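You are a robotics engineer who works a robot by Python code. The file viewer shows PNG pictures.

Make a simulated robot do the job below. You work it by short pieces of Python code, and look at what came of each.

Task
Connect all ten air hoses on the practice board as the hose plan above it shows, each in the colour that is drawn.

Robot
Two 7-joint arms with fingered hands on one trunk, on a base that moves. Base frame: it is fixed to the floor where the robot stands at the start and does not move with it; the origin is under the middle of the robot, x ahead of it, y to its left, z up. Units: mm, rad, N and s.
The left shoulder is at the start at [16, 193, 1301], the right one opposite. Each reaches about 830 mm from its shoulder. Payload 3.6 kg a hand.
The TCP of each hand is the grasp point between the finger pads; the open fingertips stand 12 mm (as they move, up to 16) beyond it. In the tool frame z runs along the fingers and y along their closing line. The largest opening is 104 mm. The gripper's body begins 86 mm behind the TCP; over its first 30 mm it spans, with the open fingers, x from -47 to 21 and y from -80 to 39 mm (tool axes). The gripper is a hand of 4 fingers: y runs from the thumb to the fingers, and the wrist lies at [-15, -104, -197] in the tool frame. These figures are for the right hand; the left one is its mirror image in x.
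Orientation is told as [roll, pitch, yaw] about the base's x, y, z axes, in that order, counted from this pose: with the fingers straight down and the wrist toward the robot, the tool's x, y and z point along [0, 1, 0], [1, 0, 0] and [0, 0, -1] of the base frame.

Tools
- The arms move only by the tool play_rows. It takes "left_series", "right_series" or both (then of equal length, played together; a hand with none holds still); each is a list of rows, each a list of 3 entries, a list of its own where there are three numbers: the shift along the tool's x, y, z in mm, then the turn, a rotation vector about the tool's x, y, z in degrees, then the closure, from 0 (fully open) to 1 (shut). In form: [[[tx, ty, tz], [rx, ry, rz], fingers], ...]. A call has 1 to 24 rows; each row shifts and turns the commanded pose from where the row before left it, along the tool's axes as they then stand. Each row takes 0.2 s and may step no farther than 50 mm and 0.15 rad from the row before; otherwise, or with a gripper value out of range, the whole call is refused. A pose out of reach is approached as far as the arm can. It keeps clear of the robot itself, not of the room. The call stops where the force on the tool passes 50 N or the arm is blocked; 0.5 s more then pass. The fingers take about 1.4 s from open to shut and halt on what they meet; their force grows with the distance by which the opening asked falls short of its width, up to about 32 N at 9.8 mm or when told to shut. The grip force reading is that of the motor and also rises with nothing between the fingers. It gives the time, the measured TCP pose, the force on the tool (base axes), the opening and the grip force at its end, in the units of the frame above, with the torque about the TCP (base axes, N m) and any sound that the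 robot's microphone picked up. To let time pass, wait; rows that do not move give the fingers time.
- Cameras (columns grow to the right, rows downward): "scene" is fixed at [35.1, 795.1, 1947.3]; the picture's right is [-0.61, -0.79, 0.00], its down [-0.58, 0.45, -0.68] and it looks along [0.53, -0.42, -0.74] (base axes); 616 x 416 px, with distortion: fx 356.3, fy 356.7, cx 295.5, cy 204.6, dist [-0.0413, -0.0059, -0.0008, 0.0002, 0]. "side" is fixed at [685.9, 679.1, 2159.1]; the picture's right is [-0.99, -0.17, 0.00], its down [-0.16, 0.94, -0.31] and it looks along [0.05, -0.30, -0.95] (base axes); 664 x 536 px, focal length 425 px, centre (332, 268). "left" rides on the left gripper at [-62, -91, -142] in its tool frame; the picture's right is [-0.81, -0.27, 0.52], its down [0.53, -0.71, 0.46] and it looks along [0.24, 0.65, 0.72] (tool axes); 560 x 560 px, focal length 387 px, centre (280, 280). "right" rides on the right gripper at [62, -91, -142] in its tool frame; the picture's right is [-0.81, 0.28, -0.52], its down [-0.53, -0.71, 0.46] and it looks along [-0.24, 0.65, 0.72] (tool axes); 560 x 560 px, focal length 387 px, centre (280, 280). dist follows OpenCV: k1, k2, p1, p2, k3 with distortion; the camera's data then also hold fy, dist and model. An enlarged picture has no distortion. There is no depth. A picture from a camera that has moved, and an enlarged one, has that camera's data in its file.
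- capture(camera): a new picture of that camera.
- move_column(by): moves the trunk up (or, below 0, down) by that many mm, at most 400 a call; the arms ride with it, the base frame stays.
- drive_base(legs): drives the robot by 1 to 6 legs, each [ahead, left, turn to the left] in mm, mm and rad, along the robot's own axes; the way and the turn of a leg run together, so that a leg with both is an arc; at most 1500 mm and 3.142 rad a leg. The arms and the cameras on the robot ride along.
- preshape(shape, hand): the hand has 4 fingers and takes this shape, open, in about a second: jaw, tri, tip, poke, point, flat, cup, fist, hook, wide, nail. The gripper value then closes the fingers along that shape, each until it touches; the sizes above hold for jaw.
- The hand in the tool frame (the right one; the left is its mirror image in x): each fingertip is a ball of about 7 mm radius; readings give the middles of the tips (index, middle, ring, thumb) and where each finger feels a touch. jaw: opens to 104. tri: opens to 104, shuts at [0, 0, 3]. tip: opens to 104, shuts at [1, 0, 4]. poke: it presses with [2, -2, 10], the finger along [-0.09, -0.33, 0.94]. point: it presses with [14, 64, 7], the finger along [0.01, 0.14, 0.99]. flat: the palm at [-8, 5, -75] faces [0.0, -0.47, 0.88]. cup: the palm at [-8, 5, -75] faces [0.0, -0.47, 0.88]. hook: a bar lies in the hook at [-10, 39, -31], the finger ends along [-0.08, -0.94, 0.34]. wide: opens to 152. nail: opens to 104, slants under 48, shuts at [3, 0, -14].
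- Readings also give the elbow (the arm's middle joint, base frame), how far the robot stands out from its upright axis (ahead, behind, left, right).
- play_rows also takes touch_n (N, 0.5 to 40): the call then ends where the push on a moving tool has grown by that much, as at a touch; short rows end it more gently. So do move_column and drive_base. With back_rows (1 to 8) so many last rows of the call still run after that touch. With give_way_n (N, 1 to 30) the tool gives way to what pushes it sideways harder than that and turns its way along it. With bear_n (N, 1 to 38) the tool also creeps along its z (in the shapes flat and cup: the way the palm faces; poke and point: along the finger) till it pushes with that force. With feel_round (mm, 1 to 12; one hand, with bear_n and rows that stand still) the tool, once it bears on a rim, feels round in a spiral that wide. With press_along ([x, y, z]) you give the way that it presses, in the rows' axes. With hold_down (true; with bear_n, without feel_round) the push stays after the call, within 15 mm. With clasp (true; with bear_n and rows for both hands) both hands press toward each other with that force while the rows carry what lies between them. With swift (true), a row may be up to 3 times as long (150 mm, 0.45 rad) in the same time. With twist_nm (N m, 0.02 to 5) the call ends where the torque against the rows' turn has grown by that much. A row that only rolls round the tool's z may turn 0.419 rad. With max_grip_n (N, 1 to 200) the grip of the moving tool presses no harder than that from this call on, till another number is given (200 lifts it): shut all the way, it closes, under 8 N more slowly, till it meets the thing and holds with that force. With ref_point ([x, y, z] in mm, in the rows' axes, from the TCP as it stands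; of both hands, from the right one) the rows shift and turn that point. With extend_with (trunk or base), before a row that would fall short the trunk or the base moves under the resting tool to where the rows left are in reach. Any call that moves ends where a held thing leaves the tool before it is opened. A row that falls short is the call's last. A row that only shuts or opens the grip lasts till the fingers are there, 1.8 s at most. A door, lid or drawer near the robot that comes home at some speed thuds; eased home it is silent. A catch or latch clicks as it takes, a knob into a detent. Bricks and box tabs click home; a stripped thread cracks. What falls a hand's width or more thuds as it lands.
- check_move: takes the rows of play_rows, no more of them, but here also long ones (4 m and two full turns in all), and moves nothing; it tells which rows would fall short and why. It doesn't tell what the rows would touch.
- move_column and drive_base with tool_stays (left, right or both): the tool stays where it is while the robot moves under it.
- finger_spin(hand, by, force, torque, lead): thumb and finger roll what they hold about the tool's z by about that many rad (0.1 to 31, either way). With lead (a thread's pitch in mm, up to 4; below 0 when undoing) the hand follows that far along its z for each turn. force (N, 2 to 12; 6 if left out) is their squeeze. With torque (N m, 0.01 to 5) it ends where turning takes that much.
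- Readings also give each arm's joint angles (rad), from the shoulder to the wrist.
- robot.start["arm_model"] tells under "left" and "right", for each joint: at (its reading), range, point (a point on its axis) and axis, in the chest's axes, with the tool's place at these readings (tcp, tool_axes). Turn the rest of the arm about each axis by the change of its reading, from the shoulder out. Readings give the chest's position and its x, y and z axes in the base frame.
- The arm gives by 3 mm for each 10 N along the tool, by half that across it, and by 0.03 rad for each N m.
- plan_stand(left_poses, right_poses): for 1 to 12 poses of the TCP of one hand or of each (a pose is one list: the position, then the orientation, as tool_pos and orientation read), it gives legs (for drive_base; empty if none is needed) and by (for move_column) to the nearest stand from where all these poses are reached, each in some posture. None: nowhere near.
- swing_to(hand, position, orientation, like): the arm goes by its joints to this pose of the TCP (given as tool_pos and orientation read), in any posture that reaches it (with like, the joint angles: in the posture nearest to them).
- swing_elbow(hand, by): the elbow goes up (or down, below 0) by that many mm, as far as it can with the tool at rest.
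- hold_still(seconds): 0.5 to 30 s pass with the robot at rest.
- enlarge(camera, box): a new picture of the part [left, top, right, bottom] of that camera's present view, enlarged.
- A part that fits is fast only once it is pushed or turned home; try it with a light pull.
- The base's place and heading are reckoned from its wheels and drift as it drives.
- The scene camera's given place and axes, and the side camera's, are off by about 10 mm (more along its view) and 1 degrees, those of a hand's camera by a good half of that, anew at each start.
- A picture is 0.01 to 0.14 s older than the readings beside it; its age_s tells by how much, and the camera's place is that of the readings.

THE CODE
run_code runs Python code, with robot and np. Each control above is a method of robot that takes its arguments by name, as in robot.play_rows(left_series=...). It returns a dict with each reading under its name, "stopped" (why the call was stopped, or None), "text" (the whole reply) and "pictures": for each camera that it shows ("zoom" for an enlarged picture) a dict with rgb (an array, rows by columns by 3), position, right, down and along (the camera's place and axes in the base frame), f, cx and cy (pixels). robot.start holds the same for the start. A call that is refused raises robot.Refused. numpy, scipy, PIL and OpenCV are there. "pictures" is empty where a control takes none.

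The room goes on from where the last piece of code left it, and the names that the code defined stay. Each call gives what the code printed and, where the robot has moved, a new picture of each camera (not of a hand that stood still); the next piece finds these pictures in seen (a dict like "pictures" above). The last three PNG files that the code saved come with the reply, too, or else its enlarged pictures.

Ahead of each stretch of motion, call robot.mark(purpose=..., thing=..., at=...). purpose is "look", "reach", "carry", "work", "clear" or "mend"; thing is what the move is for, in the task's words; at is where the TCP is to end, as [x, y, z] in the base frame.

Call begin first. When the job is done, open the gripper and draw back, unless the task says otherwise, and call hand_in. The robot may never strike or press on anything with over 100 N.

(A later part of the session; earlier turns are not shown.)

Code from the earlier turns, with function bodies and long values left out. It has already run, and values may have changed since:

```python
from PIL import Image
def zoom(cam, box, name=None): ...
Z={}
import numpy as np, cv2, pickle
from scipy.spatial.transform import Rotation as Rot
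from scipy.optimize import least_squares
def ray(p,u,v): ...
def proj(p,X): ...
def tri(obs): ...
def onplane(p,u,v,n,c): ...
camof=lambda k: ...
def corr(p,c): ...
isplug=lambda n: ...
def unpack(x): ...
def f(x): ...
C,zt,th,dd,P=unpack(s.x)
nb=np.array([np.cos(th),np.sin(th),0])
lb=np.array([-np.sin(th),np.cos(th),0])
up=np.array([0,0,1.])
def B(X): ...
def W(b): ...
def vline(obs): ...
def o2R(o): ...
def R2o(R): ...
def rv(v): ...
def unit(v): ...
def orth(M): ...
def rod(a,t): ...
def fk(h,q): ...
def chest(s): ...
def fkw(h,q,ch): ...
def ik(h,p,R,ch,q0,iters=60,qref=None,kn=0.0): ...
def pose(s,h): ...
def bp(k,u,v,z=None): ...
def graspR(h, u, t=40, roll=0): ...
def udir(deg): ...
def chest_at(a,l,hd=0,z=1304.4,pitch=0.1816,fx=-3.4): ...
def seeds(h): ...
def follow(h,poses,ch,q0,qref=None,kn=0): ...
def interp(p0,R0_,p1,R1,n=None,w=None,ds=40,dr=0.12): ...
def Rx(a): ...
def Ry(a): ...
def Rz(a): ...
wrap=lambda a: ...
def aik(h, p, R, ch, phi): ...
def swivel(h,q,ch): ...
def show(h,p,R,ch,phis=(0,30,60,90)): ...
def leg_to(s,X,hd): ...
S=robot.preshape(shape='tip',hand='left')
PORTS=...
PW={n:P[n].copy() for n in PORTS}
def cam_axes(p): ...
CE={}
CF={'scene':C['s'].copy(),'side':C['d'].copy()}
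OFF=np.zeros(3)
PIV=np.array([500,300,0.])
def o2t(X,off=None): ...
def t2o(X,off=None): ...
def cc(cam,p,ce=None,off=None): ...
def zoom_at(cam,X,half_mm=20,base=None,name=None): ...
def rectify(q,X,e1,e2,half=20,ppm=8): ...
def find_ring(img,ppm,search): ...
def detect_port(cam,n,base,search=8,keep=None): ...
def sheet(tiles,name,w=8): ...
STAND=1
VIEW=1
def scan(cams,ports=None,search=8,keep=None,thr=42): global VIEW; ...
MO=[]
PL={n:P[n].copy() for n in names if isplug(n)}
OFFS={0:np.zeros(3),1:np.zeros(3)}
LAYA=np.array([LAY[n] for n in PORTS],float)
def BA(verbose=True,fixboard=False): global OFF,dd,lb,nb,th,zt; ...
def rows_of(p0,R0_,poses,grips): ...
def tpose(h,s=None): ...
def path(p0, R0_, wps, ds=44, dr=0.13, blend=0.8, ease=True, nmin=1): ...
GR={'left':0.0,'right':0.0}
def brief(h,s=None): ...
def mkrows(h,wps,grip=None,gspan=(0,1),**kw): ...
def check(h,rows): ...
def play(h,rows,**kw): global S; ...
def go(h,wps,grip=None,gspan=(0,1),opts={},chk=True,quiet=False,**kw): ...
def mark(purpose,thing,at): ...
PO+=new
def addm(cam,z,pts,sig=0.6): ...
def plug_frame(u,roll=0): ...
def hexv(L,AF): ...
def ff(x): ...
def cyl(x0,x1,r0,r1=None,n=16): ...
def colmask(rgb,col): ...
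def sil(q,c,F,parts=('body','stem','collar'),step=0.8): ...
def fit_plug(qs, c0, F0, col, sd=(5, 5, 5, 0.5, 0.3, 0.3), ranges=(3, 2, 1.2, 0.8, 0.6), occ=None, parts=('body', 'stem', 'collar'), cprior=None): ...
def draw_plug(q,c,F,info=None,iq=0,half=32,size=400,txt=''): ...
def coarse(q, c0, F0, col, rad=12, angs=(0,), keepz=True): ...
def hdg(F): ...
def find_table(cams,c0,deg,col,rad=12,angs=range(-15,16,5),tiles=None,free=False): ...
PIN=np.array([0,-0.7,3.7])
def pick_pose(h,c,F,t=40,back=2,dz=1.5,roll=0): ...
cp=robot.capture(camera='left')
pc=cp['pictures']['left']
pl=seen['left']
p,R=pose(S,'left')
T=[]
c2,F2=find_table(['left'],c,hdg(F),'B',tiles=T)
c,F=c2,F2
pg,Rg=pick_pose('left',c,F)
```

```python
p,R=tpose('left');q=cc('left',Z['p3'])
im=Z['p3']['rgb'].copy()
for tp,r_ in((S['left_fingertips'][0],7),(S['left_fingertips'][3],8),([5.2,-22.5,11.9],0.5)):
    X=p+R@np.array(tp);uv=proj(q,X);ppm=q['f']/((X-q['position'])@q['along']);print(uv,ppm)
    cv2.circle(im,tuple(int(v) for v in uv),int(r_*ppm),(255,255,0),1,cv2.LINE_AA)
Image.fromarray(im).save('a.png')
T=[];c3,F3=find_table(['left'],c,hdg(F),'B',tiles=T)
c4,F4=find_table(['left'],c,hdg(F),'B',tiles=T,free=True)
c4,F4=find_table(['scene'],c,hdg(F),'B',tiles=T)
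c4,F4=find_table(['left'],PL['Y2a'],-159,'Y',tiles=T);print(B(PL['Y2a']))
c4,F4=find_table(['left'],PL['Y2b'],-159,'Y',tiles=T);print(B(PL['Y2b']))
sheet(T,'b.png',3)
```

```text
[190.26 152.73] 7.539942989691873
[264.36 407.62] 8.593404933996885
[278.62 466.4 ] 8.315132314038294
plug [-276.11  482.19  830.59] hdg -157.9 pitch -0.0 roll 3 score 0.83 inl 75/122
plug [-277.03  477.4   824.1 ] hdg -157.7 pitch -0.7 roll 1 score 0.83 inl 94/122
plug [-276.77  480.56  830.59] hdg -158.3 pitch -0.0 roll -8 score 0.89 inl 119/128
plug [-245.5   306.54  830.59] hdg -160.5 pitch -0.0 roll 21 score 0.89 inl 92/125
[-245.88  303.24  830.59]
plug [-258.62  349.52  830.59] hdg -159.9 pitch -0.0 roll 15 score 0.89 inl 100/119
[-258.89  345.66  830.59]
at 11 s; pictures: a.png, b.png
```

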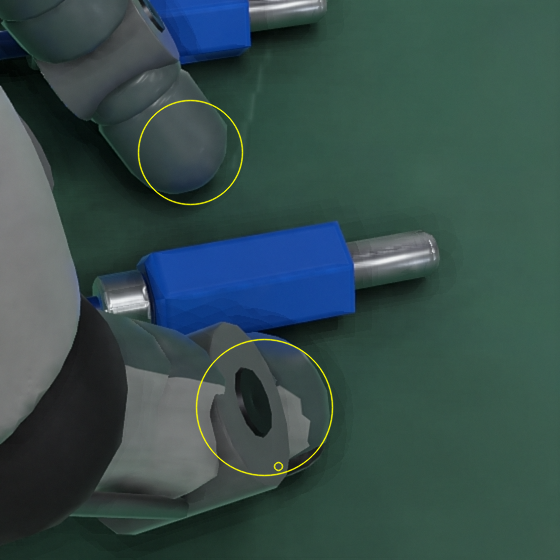

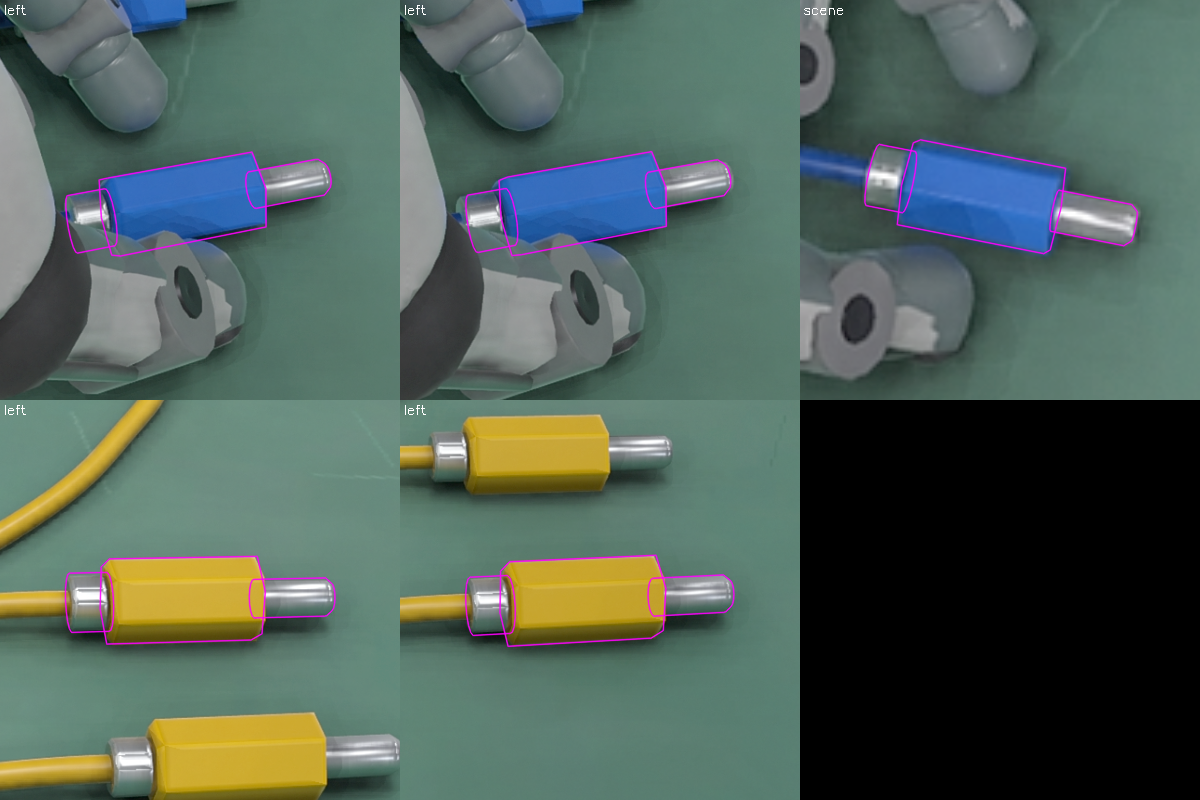

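```python
HD=dict(B1a=-86,B1b=-89,B2a=-90,B2b=-91,K1a=-80,K1b=-80,K2a=-3,K2b=-2,Y1a=-68,Y1b=-68,Y2a=-159,Y2b=-159,Y3a=-103,Y3b=-104,B3a=-160,B3b=-158,B4a=-80,B4b=-80,K3a=-90,K3b=-90)
def add_plugs(cam,ns,T=None,sig=0.25):
    global VIEW
    VIEW+=1
    for n in ns:
        z=zoom_at(cam,PL[n],40)
        if z is None:continue
        q=cc(cam,z);c,F,sc=coarse(q,PL[n],plug_frame(udir(HD[n])),n[0],10,(-4,0,4))
        c,F,info=fit_plug([q],c,F,n[0],sd=(5,5,3,0.1,0.01,0.05),ranges=(2,1.2,0.8,0.6))
        ok=info['inl']>0.55*info['n'] and sc>0.6
        print(cam,n,B(c)-B(PL[n]),'%.2f %d/%d'%(sc,info['inl'],info['n']),ok)
        if T is not None:T.append(draw_plug(q,c,F,size=200,txt=cam+n))
        if ok:MO.append(dict(cam=cam,n=n,p={a:b for a,b in z.items() if a!='rgb'},uv=proj(q,c),stand=STAND,view=VIEW,sig=sig))
T=[]
add_plugs('left',['B3b','Y2a','Y2b','Y1a','Y1b','Y3a','Y3b','B2a'],T)
v=VIEW;new=scan(['left'],ports=['D1','D2'],search=20)
for d in new:d['sig']=0.15;d['view']=v;print(d['n'],B(d['X'])-B(PW[d['n']]))
PO+=new
add_plugs('right',['Y2a','Y2b','Y1a','Y1b','Y3a','B1a','B1b'],T)
add_plugs('scene',['B3b','Y2a','Y2b','Y1a','Y1b','Y3a','Y3b','B2a','B1b'],T)
sheet(T,'a.png',6)
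vw,views=BA();print(np.c_[vw],views)
```

```text
left B3b [-1.29 -3.26 -6.58] 0.84 94/122 True
left Y2a [ 0.73 -1.64 -2.8 ] 0.88 105/125 True
left Y2b [ 0.37 -1.33 -3.43] 0.88 110/120 True
left Y1a [ 6.89 -9.07 -6.7 ] 0.68 66/70 True
left Y1b [ 2.01 -1.85 -3.3 ] 0.71 49/65 True
left Y3a [ 0.96 -0.59 -1.66] 0.68 50/66 True
left Y3b [ 1.26  0.65 -1.58] 0.67 44/57 True
left B2a [ 1.21  1.69 -0.7 ] 0.46 36/69 False
right Y2a [-0.37 -0.78 -2.28] 0.90 118/135 True
right Y2b [-0.49  0.04 -1.63] 0.90 118/138 True
right Y1a [ 0.34 -0.31 -3.5 ] 0.91 110/127 True
right Y1b [-0.4   0.01 -2.09] 0.91 114/129 True
right Y3a [-0.16 -0.1  -2.37] 0.89 89/125 True
right B1a [-0.28  0.3  -1.95] 0.76 88/109 True
right B1b [ 0.01 -0.97 -2.87] 0.77 90/112 True
scene B3b [-0.55 -0.39 -1.45] 0.88 119/130 True
scene Y2a [ 0.19 -0.09 -1.1 ] 0.91 115/126 True
scene Y2b [-0.03  0.98 -0.44] 0.90 115/125 True
scene Y1a [-0.1   0.25 -1.7 ] 0.84 87/119 True
scene Y1b [-0.17  0.59 -1.95] 0.85 96/113 True
scene Y3a [-0.11  0.97 -0.93] 0.87 100/113 True
scene Y3b [ 0.13  0.57 -1.14] 0.86 92/115 True
scene B2a [-0.04  1.48 -1.17] 0.72 76/101 True
scene B1b [ 0.38  0.33 -1.6 ] 0.73 72/100 True
CE {'left': array([  3.86,  -0.75, -12.73,  -0.32,  -0.25,   0.45]), 'right': array([-0.14, -4.08,  8.9 ,  0.22, -0.54,  0.17])} sd [1.03 2.47 1.22 0.05 0.08 0.1  2.31 1.66 0.97 0.08 0.07 0.1 ]
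th,dd,zt 0.3479 851.1 829.3 D3 [  0.    58.68 884.9 ] OFF [-0.52 -4.97 -8.07]
rms [0.054, 0.047, 0.089] max 0.20 view sd [0.22 0.18 0.25 0.34 0.34 0.37]
[[-0.04 -0.06 -0.05 -0.63  0.19  0.39]
 [-0.13  0.1  -0.17 -0.04 -0.38  0.21]
 [-0.31 -0.01 -0.03  0.57 -0.64  0.04]
 [ 0.46 -0.04  0.3  -0.15 -0.2  -0.68]
 [ 0.04  0.07 -0.35  0.02  0.48 -0.38]
 [ 0.12 -0.34 -0.05  0.23 -0.1   0.36]
 [-0.1   0.28  0.42 -0.01 -0.3   0.05]] [('left', -108), ('left', 2), ('left', 6), ('left', 7), ('right', -114), ('right', 3), ('right', 9)]
at 11 s; pictures: a.png
```

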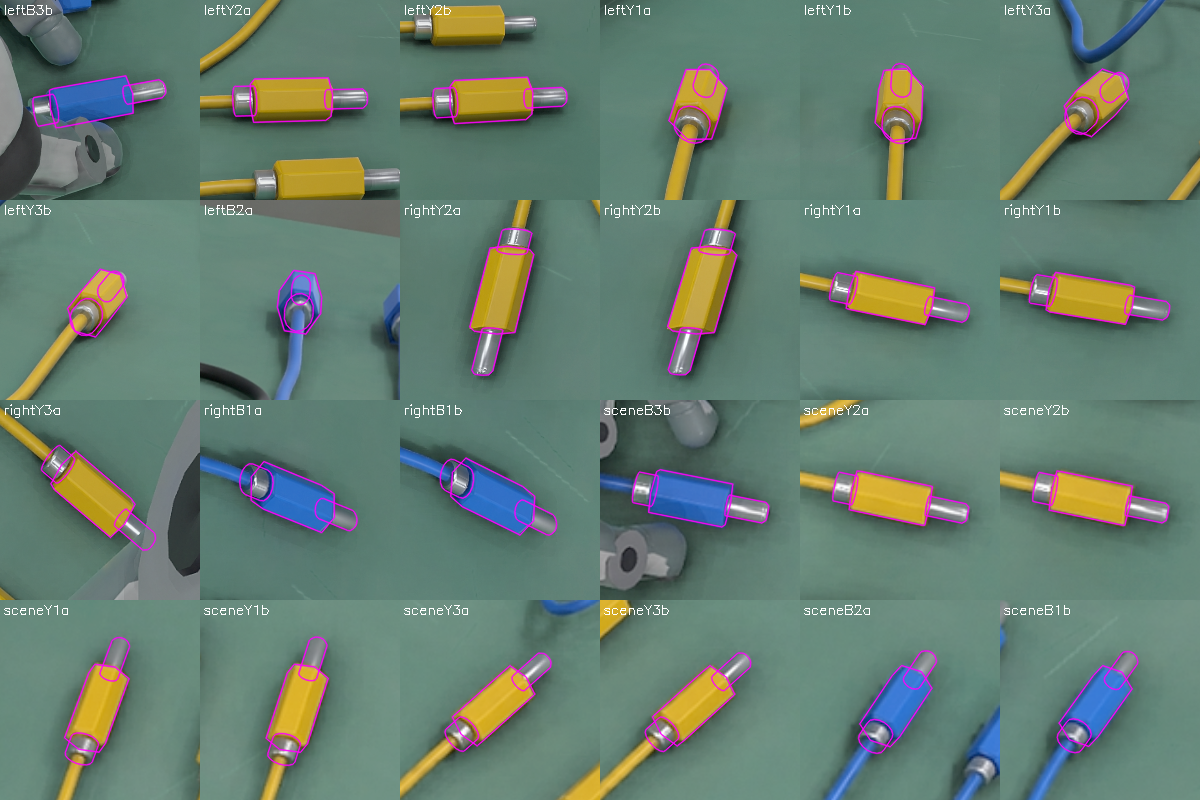

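```python
TIPO=[]
def add_tip(h,z,tp,uv,sig=1.0):
    p,R=pose(S,h);A=cam_axes(z);TIPO.append((h,A.T@(p+R@np.array(tp)-z['position']),(np.array(uv)-[z['cx'],z['cy']])/z['f'],sig))
add_tip('left',Z['p3'],S['left_fingertips'][0],(178,145));add_tip('left',Z['p3'],S['left_fingertips'][3],(261,404))
ZT0=825.6
def extra(x):
    r=[(x[26]-ZT0)/0.4]
    for h,X,uvn,sig in TIPO:
        ce=x[:6] if h=='left' else x[6:12];d=rv(np.radians(ce[3:])).T@(X-ce[:3]);r+=list((d[:2]-uvn*d[2])/sig)
    return np.array(r)
def BA(verbose=True):
    global th,dd,nb,lb,zt,OFF
    obs=PO+MO
    views=sorted({(d['cam'],d['view']) for d in obs if d['cam'] in CE});stands=sorted({d['stand'] for d in obs}-{0})
    pls=sorted({d['n'] for d in MO})
    x0=np.concatenate([CE['left'],CE['right'],CF['scene'],CF['side'],[th*500,dd,zt],B(PW['D3'])[1:]]+[PL[n][:2] for n in pls]+[OFFS.get(s_,OFF)*[1,1,500] for s_ in stands]+[np.zeros(6*len(views))])
    i1=27;i2=i1+2;i3=i2+2*len(pls);i4=i3+3*len(stands)
    N=len(obs);pos=np.array([d['p']['position'] for d in obs]);AX=np.array([cam_axes(d['p']) for d in obs]);uvn=np.array([(d['uv']-[d['p']['cx'],d['p']['cy']])/d['p']['f'] for d in obs])
    ci=np.array([['left','right','scene','side'].index(d['cam']) for d in obs]);hand=ci<2
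    si=np.array([stands.index(d['stand'])+1 if d['stand'] in stands and d['cam'] in CE else 0 for d in obs])
    vi=np.array([views.index((d['cam'],d['view']))+1 if d['cam'] in CE else 0 for d in obs])
    pi=np.array([PORTS.index(d['n']) if d['n'] in PORTS else 20+pls.index(d['n']) for d in obs])
    sig=np.array([d.get('sig',0.07 if d['cam'] in CE else 0.2) for d in obs])
    def pts(x):
        t=x[24]/500;n_=np.array([np.cos(t),np.sin(t),0]);l_=np.array([-np.sin(t),np.cos(t),0]);lz=x[i1:i2]+LAYA
        return np.r_[x[25]*n_+lz[:,:1]*l_+lz[:,1:]*up,np.c_[x[i2:i3].reshape(-1,2),np.full(len(pls),x[26])]]
    def res(x,raw=False):
        c=x[:24].reshape(4,6)[ci];of=np.r_[np.zeros((1,3)),x[i3:i4].reshape(-1,3)][si];vw=np.r_[np.zeros((1,6)),x[i4:].reshape(-1,6)][vi]
        Rc=Rot.from_rotvec(np.radians(c[:,3:])).as_matrix()
        p_=pos+np.where(hand[:,None],np.einsum('nij,nj->ni',AX,c[:,:3]),c[:,:3])+vw[:,:3]
        A=np.where(hand[:,None,None],AX@Rc,Rc@AX);A=Rot.from_rotvec(vw[:,3:]/500).as_matrix()@A
        Ro=Rot.from_rotvec(np.c_[np.zeros((N,2)),of[:,2]/500]).as_matrix()
        p_=np.einsum('nij,nj->ni',Ro,p_-PIV)+PIV+np.c_[of[:,:2],np.zeros(N)];A=Ro@A
        d=np.einsum('nji,nj->ni',A,pts(x)[pi]-p_);e=d[:,:2]-uvn*d[:,2:]
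        if raw:return e
        r=(e/sig[:,None]).ravel();r=np.sign(r)*np.sqrt(8*(np.sqrt(1+r*r/4)-1)+1e-12)
        return np.r_[r,(x[:24].reshape(4,6)/np.array([[4,4,8]+[.5]*3]*2+[[8]*3+[.8]*3]*2)).ravel(),x[i3:i4]/30,(x[i4:].reshape(-1,6)/[.6,.6,.6,.9,.9,.9]).ravel(),extra(x)]
    s=least_squares(res,x0,max_nfev=25);x=s.x
    CE['left'],CE['right'],CF['scene'],CF['side']=x[:24].reshape(4,6).copy()
    th=x[24]/500;dd=x[25];zt=x[26];nb=np.array([np.cos(th),np.sin(th),0]);lb=np.array([-np.sin(th),np.cos(th),0]);X=pts(x)
    for i,n in enumerate(PORTS):PW[n]=X[i]
    for i,n in enumerate(pls):PL[n]=X[20+i]
    for i,s_ in enumerate(stands):OFFS[s_]=x[i3+3*i:i3+3*i+3]/[1,1,500]
    OFF=OFFS[STAND].copy()
    if verbose:
        sdv=np.sqrt(np.diag(np.linalg.pinv(s.jac.T@s.jac)));e=res(x,True)
        print('CE',CE,'sd',sdv[:12]);print('th,dd,zt',round(th,4),round(dd,1),round(zt,1),'D3',B(PW['D3']),'OFF',OFF*[1,1,1000]);print('rms',[round(float(np.sqrt((e[(ci==k)&(pi<20)]**2).mean())),3) for k in range(3)],'max %.2f'%np.abs(e[pi<20]).max(),'view sd',x[i4:].reshape(-1,6).std(0),'extra',extra(x))
    return x[i4:].reshape(-1,6),views
vw,views=BA();print(vw)
c,F=find_table(['left'],PL['B3b'],-158,'B')
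p,R=tpose('left');print('plug in tool',R.T@(c-p),R.T@F[:,0]);print('pinch rel plug',F.T@(p+R@PIN-c))
```

```text
CE {'left': array([  4.78,   1.61, -10.76,  -0.3 ,  -0.24,   0.47]), 'right': array([-2.58, -2.15, 10.31,  0.21, -0.52,  0.18])} sd [0.51 0.55 0.53 0.07 0.1  0.12 0.83 0.76 0.75 0.1  0.09 0.12]
th,dd,zt 0.3474 850.5 826.0 D3 [  0.    59.86 881.76] OFF [-0.03 -4.31 -8.17]
rms [0.052, 0.046, 0.088] max 0.20 view sd [0.36 0.32 0.3  0.46 0.38 0.41] extra [ 1.    0.38 -0.84 -0.74 -1.06]
[[-0.11 -0.19 -0.13 -0.71  0.3   0.41]
 [-0.31 -0.34 -0.39 -0.15 -0.39  0.13]
 [-0.45  0.19 -0.3   0.94 -0.78  0.18]
 [ 0.73  0.32  0.12  0.14  0.04 -0.78]
 [ 0.1   0.24 -0.47  0.11  0.4  -0.4 ]
 [ 0.16 -0.52 -0.03  0.31 -0.03  0.42]
 [-0.14  0.34  0.45 -0.09 -0.29  0.06]]
plug [-277.01  480.95  826.  ] hdg -157.9 pitch -0.0 roll 2 score 0.85 inl 75/122
plug in tool [-0.65 -3.27  8.23] [-0.77  0.    0.64]
pinch rel plug [-3.39  2.69  2.97]
at 11 s; pictures: 193_zoom.png
```

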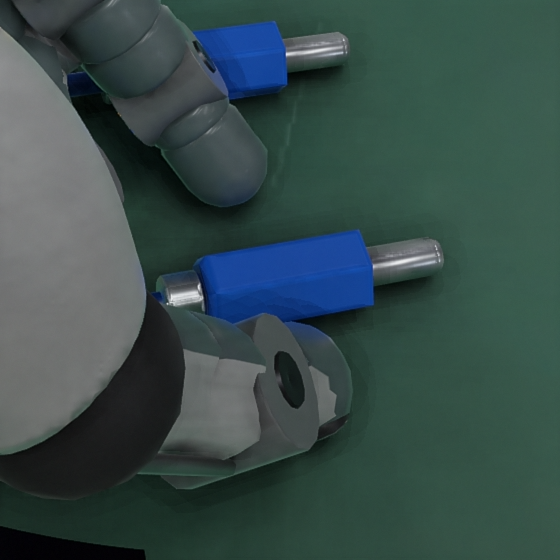

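```python
CMD={h:pose(S,h) for h in('left','right')}
def cpose(h):p,R=CMD[h];return o2t(p),Rz(OFF[2])@R
def mkrows(h,wps,grip=None,gspan=(0,1),meas=False,**kw):
    p0,R0_=tpose(h) if meas else cpose(h);seq=path(p0,R0_,wps,**kw);g0=GR[h];g1=g0 if grip is None else grip
    f=np.clip((np.arange(1,len(seq)+1)/len(seq)-gspan[0])/(gspan[1]-gspan[0]),0,1)
    return rows_of(p0,R0_,seq,g0+(g1-g0)*f),seq
import re
def advance(h,rows,s):
    p,R=CMD[h];m=re.search(r'in row (\d+)',s['stopped'] or '');k=int(m.group(1)) if m else len(rows)
    for i,r_ in enumerate(rows[:k]):
        d=R@np.array(r_[0]);f=1
        if m and i==k-1 and d@d>1e-6:f=(pose(s,h)[0]-p)@d/(d@d)
        p=p+d*f;R=R@rv(np.radians(r_[1])*np.clip(f,0,1))
    CMD[h]=(p,orth(R));GR[h]=rows[k-1][2]
def play(h,rows,**kw):
    global S
    nc=int(np.ceil(len(rows)/24));m=int(np.ceil(len(rows)/nc))
    for i in range(0,len(rows),m):
        S=robot.play_rows(**{h+'_series':rows[i:i+m]},**kw);advance(h,rows[i:i+m],S)
        if 'bear_n' in kw or 'give_way_n' in kw:CMD[h]=pose(S,h)
        if S['stopped']:break
    return S
def trk(h):
    (p,R),(pc,Rc)=tpose(h),cpose(h);print('   meas-cmd',B(p)-B(pc),np.degrees(Rot.from_matrix(R@Rc.T).as_rotvec()))
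play('left',[[[0,-2,0],[0,0,0],0.82],[[0,0,0],[0,0,0],1.0]],max_grip_n=20);brief('left');trk('left')
Z['p3']=zoom('left',[220,280,360,420],'a.png')
Z['p4']=zoom('scene',[225,345,285,392],'b.png')
```

```text
left t 12.2 tcp [-270.64  483.23  833.5 ] F(a,l,z) [0.85 0.86 4.5 ] w 14.6 gf 19.9 tips [-5.7, 5.2, 0.7] [-0.8, -4.9, -0.9] q [ 0.54  0.66 -0.44  1.12  1.63 -1.63 -1.01] el [-452.  619. 1072.] stopped: None
   | left_touch: [[-2.1, 5.1, 6.5], -, -, [-0.5, -2.7, 5.5]] | left joints allow a turn about the tool's z of: [0.698, -3.84]
   meas-cmd [0.53 1.31 1.6 ] [-0.09 -0.08 -0.  ]
at 12 s; pictures: scene, left, side, a.png, b.png
```

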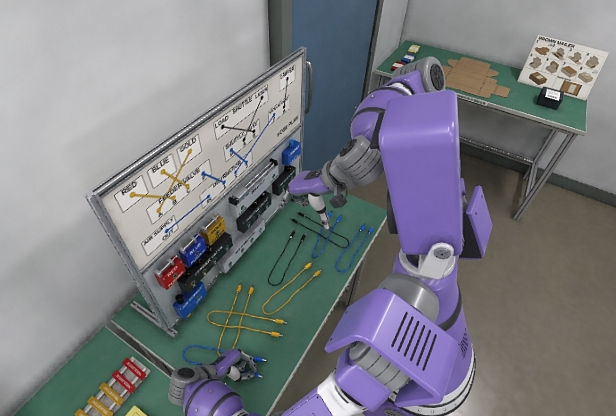

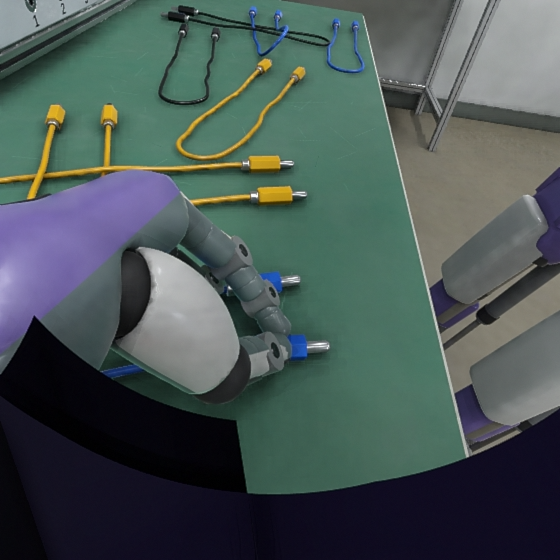

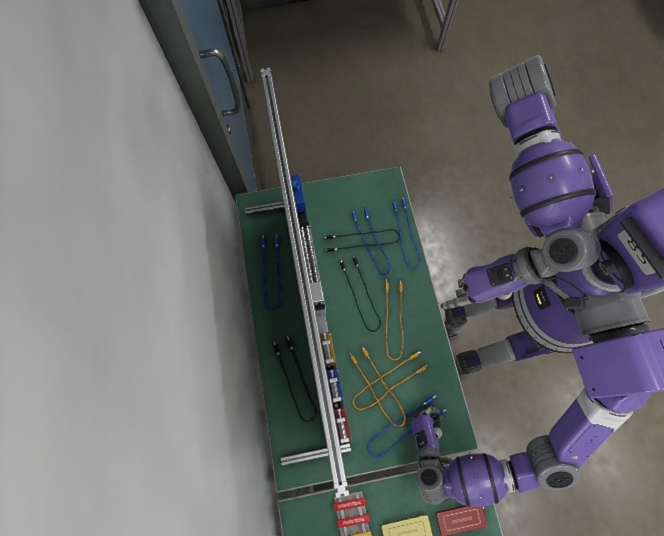

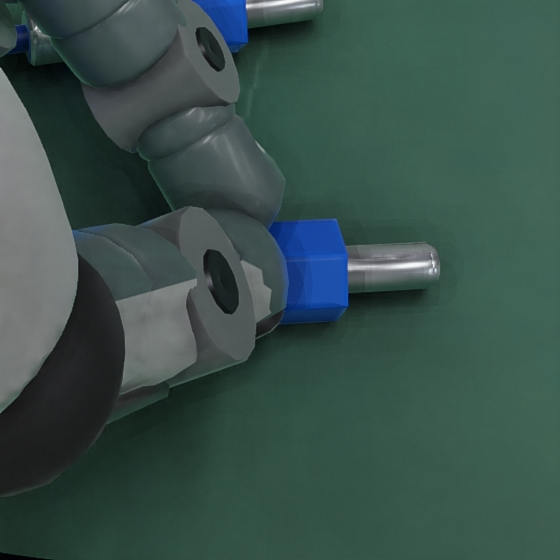

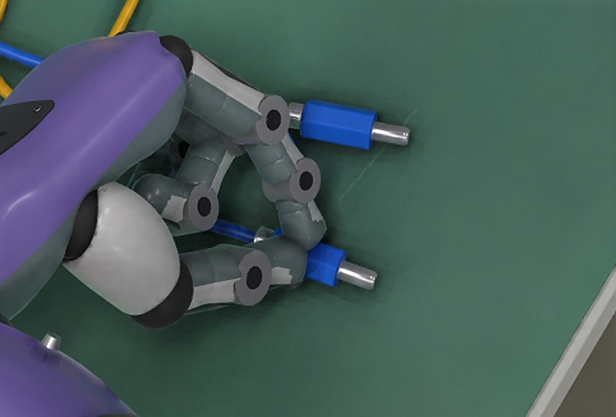

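```python
zoom('right',[200,470,290,560],'a.png')
zoom('right',[290,210,380,300],'b.png')
p,R=tpose('right');print(B(p))
zoom('side',[435,285,485,325],'c.png')
```

```text
[-291.33  251.12 1322.2 ]
at 12 s; pictures: a.png, b.png, c.png
```

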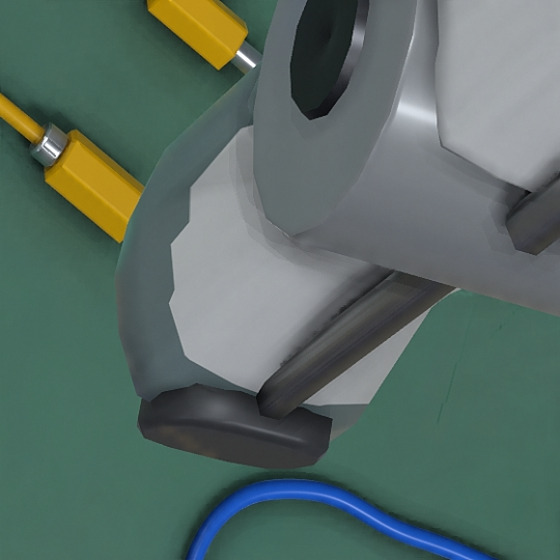

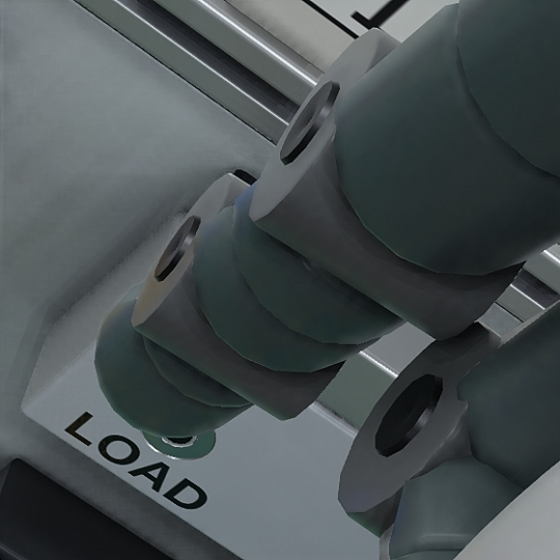

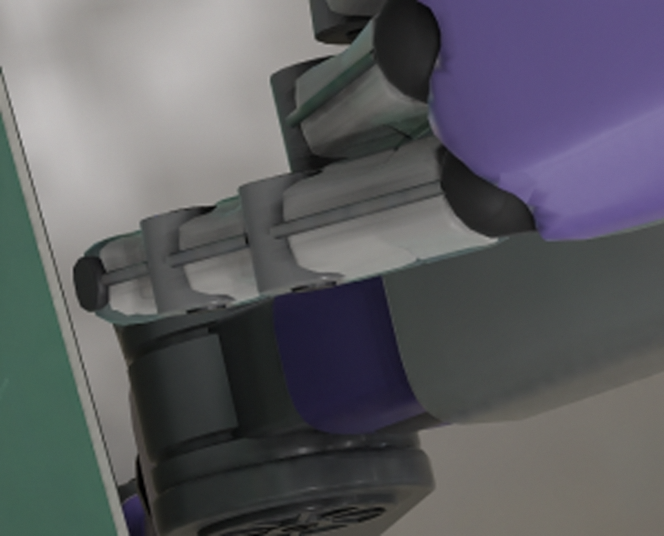

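```python
mark('mend','blue air hose plug',c+up*30)
Rn=graspR('left',udir(-160),30)
go('left',[(c+up*32,Rn)],grip=0.72,gspan=(0,0.4),ds=12)
S=robot.preshape(shape='nail',hand='left');GR['left']=0;brief('left');print(S['left_fingertips'])
play('left',[[[0,0,0],[0,0,0],0.77]]);brief('left');trk('left');print(S['left_fingertips'])
Z['p3']=zoom('left',[190,250,370,430],'a.png')
Z['p4']=zoom('scene',[205,325,285,392],'b.png')
```

```text
left t 13.5 tcp [-278.32  479.79  859.5 ] F(a,l,z) [-0.06  0.13  0.8 ] w 29.4 gf 0.1 tips [-0.1, 21.5, 4.1] [0.6, -22.8, 2.8] q [ 0.39  0.77 -0.37  1.46  1.61 -1.52 -0.94] el [-491.  645. 1081.] stopped: None
   | left joints allow a turn about the tool's z of: [2.094, -3.665]
   rows 4 err [-0.8 -1.5  1.5] [-0.19 -0.13  0.3 ]
left t 14.4 tcp [-278.63  479.8   859.  ] F(a,l,z) [-0.46 -0.36 -0.4 ] w 97.3 gf 0.1 tips [0.0, 57.3, 2.4] [-0.6, -59.2, 2.0] q [ 0.39  0.77 -0.37  1.46  1.61 -1.52 -0.94] el [-493.  648. 1080.] stopped: None
[[0.0, 57.3, 2.4], [8.2, -4.0, -47.8], [25.5, -6.7, -56.3], [-0.6, -59.2, 2.0]]
left t 16.5 tcp [-278.63  479.8   859.  ] F(a,l,z) [ 0.43 -0.27 -0.2 ] w 23.7 gf 0.0 tips [-3.1, 18.9, -14.3] [-2.5, -19.0, -14.7] q [ 0.39  0.77 -0.37  1.46  1.61 -1.52 -0.94] el [-493.  648. 1080.] stopped: None
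   | left_mean force: [-0.02, -0.21, -0.1] | right_mean force: [0.11, -0.08, 0.02] | left joints allow a turn about the tool's z of: [2.094, -3.665]
   meas-cmd [-1.62 -1.15  1.  ] [-0.22 -0.01  0.41]
[[-3.1, 18.9, -14.3], [8.2, -4.0, -47.8], [25.5, -6.7, -56.3], [-2.5, -19.0, -14.7]]
at 16 s; pictures: scene, left, side, a.png, b.png
```

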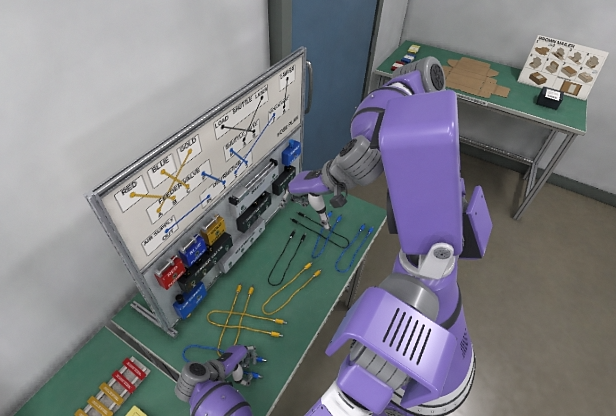

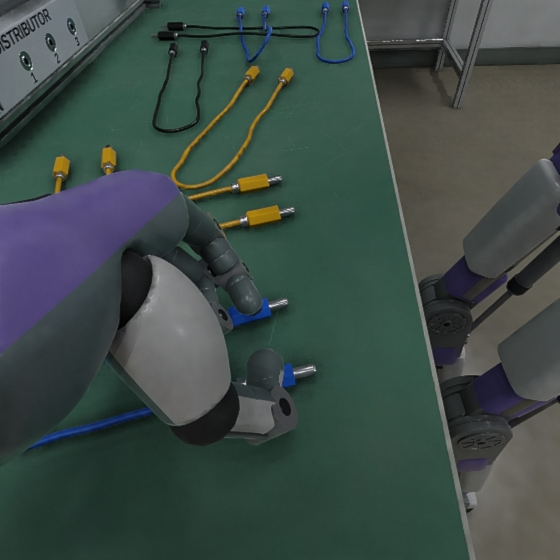

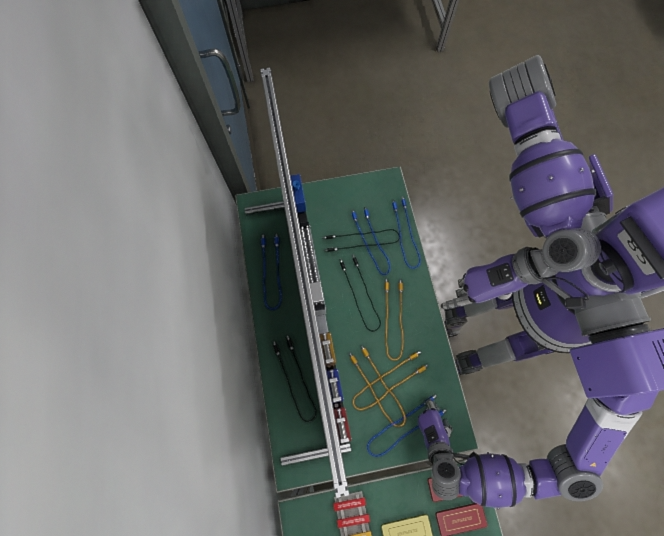

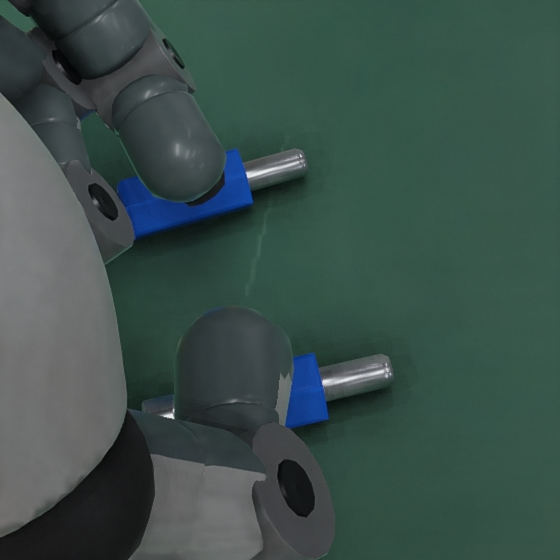

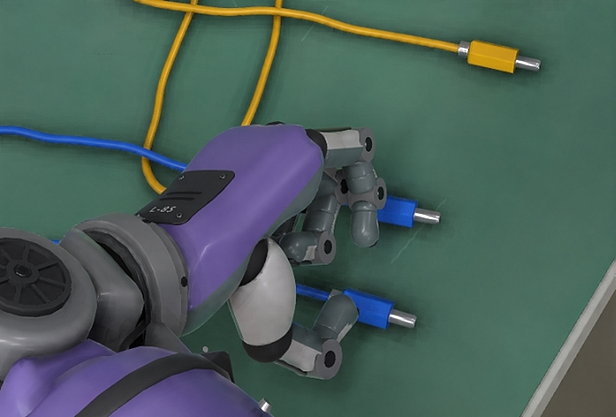

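```python
p,R=tpose('left');a=cc('left',Z['p3']);b=cc('scene',Z['p4'])
for nm,u1,u2 in(('iDIP',(175,52),(381,192)),('mPIP',(65,66),(345,187)),('mDIP',(103,202),(325,248)),('thIP',(296,487),(330,360)),('itip',(172,147),(366,233)),('thtip',(234,364),(340,305))):
    X,res=tri([(a,*u1),(b,*u2)]);print(nm,R.T@(X-p),res)
Z['p5']=zoom('side',[400,390,470,450],'a.png')
Z['p6']=zoom('scene',[160,330,260,410],'b.png')
```

```text
iDIP [ -7.44  34.42 -17.37] [0.02 0.02]
mPIP [  4.47  31.45 -30.83] [0.54 0.54]
mDIP [  2.37   1.18 -34.07] [0.2 0.2]
thIP [ -6.5  -42.66 -20.23] [0.33 0.33]
itip [ -3.33  16.1  -17.24] [1.45 1.45]
thtip [  2.14 -16.79 -11.65] [1.18 1.18]
at 16 s; pictures: a.png, b.png
```

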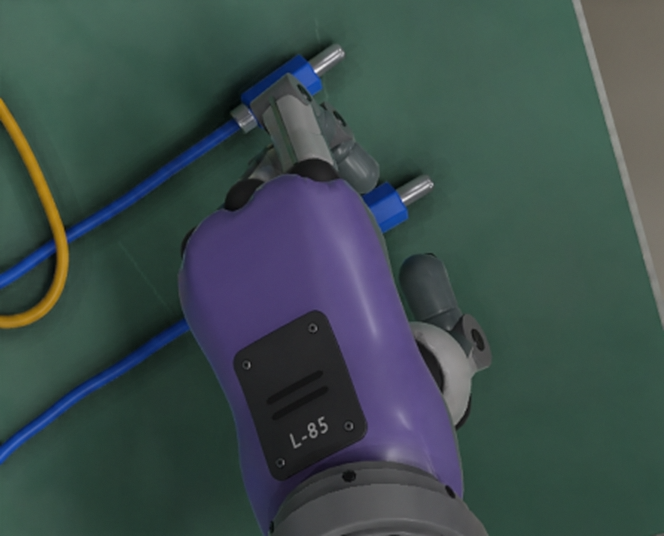

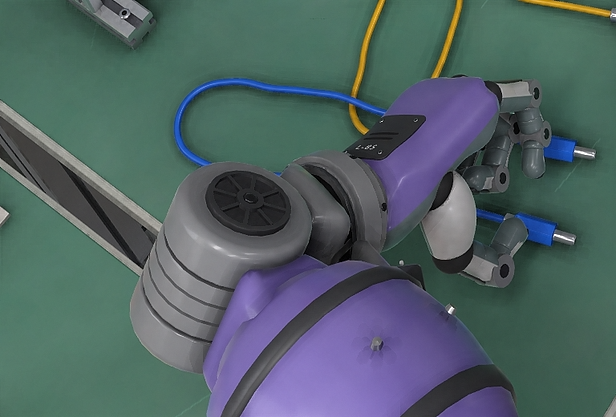

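```python
T=[]
c,F=find_table(['side','left'],c,-163,'B',tiles=T)
cB,FB=find_table(['scene','left'],PL['B3a'],-160,'B',tiles=T)
sheet(T,'a.png',4)
```

```text
plug [-285.49  479.24  826.  ] hdg -154.0 pitch 0.0 roll 9 score 0.34 inl 24/250
plug [-259.5   438.94  826.  ] hdg -158.4 pitch 0.0 roll 5 score 0.60 inl 147/258
at 16 s; pictures: a.png
```

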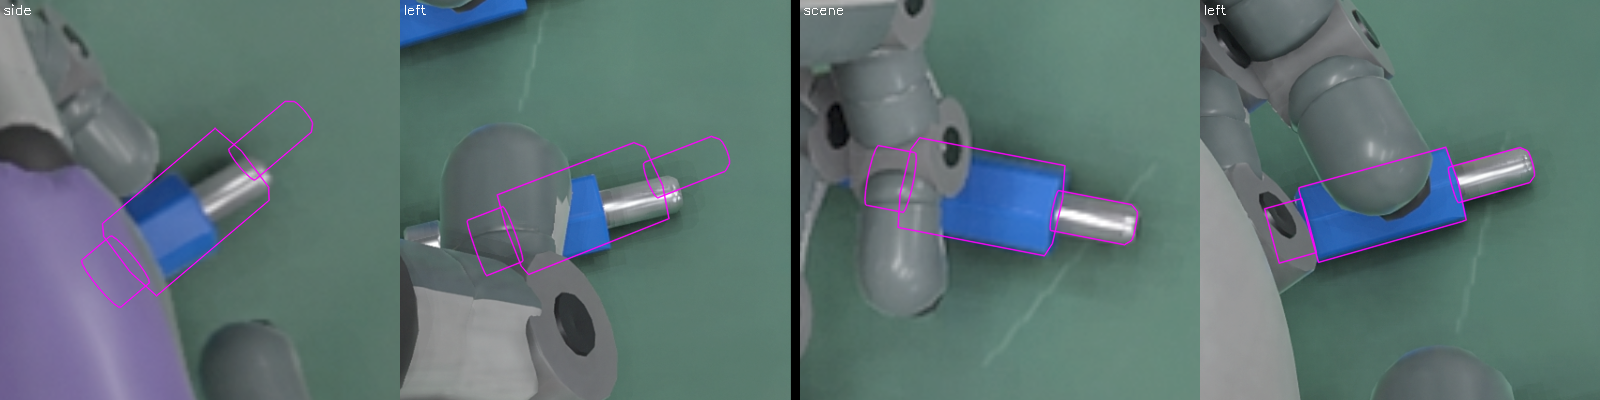

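```python
T=[]
c,F=find_table(['scene','left'],W([-277.3,481.5,826]),-163,'B',rad=2,angs=(-3,0,3),tiles=T)
sheet(T,'a.png',4)
```

```text
plug [-276.88  483.33  826.  ] hdg -162.6 pitch -0.0 roll -5 score 0.66 inl 158/255
at 16 s; pictures: a.png
```

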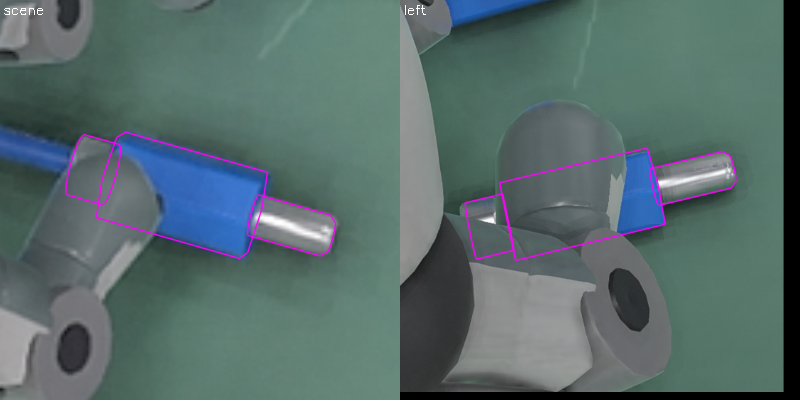

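```python
PINS={'left':np.array([-2.8,0,-14.5]),'right':np.array([2.8,0,-14.5])}
def pick_pose(h,c,F,t=30,back=1.5,dz=1.5,roll=0):
    u=unit(F[:,0]*[1,1,0]);R=graspR(h,u,t,roll);return c-back*F[:,0]+up*dz-R@PINS[h],R
pg,Rg=pick_pose('left',c,F)
go('left',[(pg+up*13,Rg)],ds=20,meas=True)
p,R=tpose('left');print('pinch rel plug',F.T@(p+R@PINS['left']-c))
go('left',[(pg+up*8,Rg),(pg-up*4,Rg)],ds=4,ease=False,meas=True,opts=dict(touch_n=2.0));trk('left')
p,R=tpose('left');print('pinch rel plug',F.T@(p+R@PINS['left']-c))
Z['p3']=zoom('left',[190,250,370,430],'a.png')
Z['p4']=zoom('scene',[205,335,285,402],'b.png')
```

```text
left t 17.5 tcp [-280.25  483.49  826.6 ] F(a,l,z) [-0.32  0.01 -0.3 ] w 23.6 gf 0.0 tips [-3.1, 18.9, -14.3] [-2.5, -19.0, -14.7] q [ 0.43  0.72 -0.42  1.33  1.57 -1.53 -1.06] el [-481.  637. 1072.] stopped: None
   | left joints allow a turn about the tool's z of: [1.92, -2.269]
   rows 3 err [-0.6  1.   0.1] [-0.21  0.09 -0.11]
pinch rel plug [-1.71 -2.46 14.38]
left t 19.0 tcp [-279.21  483.42  815.3 ] F(a,l,z) [-0.36  0.46 -0.4 ] w 24.4 gf 0.0 tips [-3.1, 18.9, -14.3] [-2.1, -20.5, -16.0] q [ 0.43  0.7  -0.42  1.3   1.55 -1.51 -1.09] el [-480.  631. 1068.] stopped: stopped in row 5 (left hand): the force on the tool changed by as much as was asked; the commanded pose now lies on the row's line, as far along as the tool got
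   | left joints allow a turn about the tool's z of: [1.745, -3.84] | stopped in row 5 (left hand): the force on the tool changed by as much as was asked; the commanded pose now lies on the row's line, as far along as the tool got
   rows 5 err [0.4 1.3 5.8] [ 0.48 -0.25 -0.05]
   meas-cmd [-1.07  0.89  0.  ] [ 0.05 -0.17  0.26]
pinch rel plug [-2.51 -1.01  3.22]
at 19 s; pictures: scene, left, side, a.png, b.png
```

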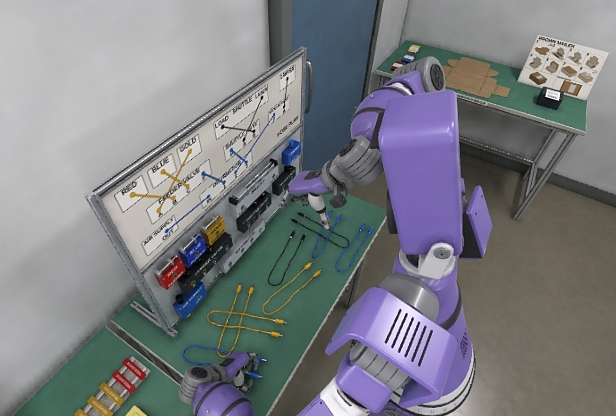

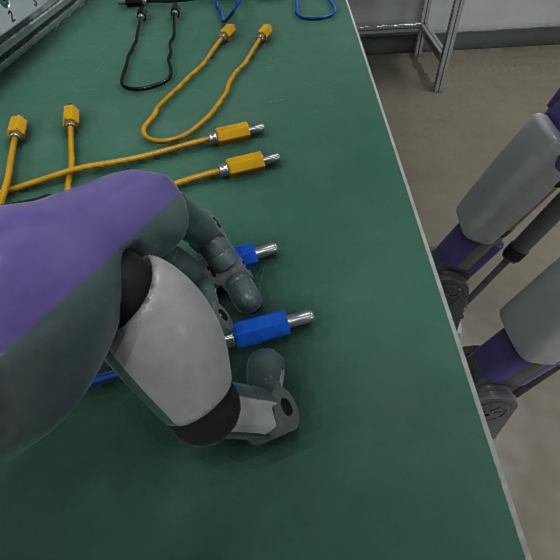

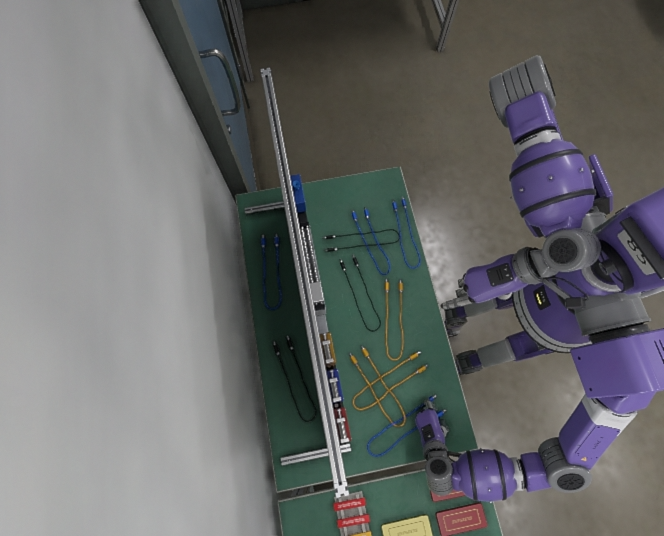

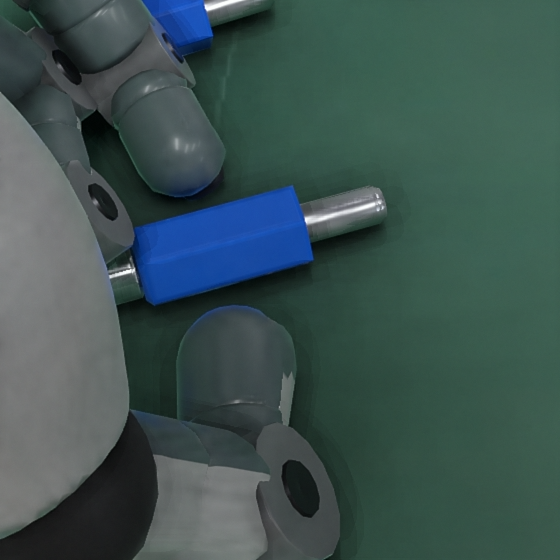

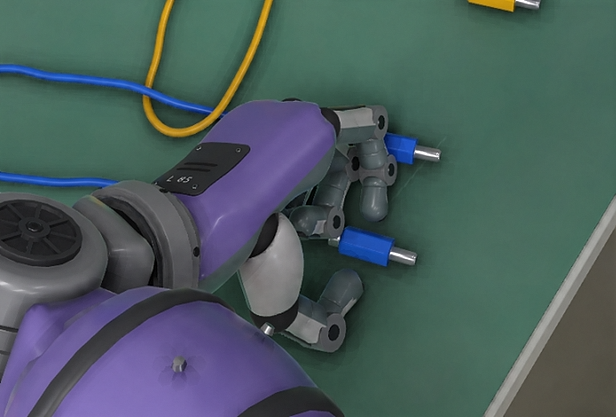

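```python
p,R=tpose('left');dn=(R.T@-up).round(4).tolist()
z0=[0,0,0]
play('left',[[z0,z0,0.77]]*4,bear_n=3,press_along=dn);brief('left')
p,R=tpose('left');print('pinch rel plug',F.T@(p+R@PINS['left']-c))
play('left',[[z0,z0,1.0]]*2,bear_n=3,press_along=dn,max_grip_n=5);brief('left')
p,R=tpose('left');print('pinch rel plug',F.T@(p+R@PINS['left']-c))
Z['p3']=zoom('left',[210,270,350,410],'a.png')
Z['p4']=zoom('scene',[220,345,280,395],'b.png')
```

```text
left t 20.4 tcp [-278.79  483.7   815.3 ] F(a,l,z) [-0.93  0.66  6.2 ] w 23.7 gf 0.0 tips [-1.6, 18.8, -14.6] [-3.0, -19.7, -15.9] q [ 0.43  0.7  -0.42  1.29  1.55 -1.51 -1.09] el [-480.  631. 1068.] stopped: None
   | left_mean force: [-0.14, 0.41, 3.07] | left_touch: [[2.8, 20.8, -7.8], [10.3, 3.5, -24.0], -, [1.9, -21.5, -6.7]] | right_mean force: [0.01, 0.15, 0.35] | left joints allow a turn about the tool's z of: [1.745, -3.84]
pinch rel plug [-3.01 -1.12  3.21]
left t 21.3 tcp [-279.42  482.86  815.  ] F(a,l,z) [0.42 0.27 4.4 ] w 8.5 gf 3.0 tips [-2.7, 9.6, -13.5] [-3.5, -14.8, -14.2] q [ 0.43  0.7  -0.42  1.29  1.55 -1.51 -1.09] el [-481.  630. 1069.] stopped: None
   | left_mean force: [-0.33, 0.65, 3.49] | left_touch: [[-1.1, 8.3, -10.2], -, -, [0.7, -11.3, -9.6]] | right_mean force: [0.1, 0.36, 0.09] | left joints allow a turn about the tool's z of: [1.745, -3.84]
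pinch rel plug [-2.16 -0.55  2.96]
at 21 s; pictures: scene, left, side, a.png, b.png
```

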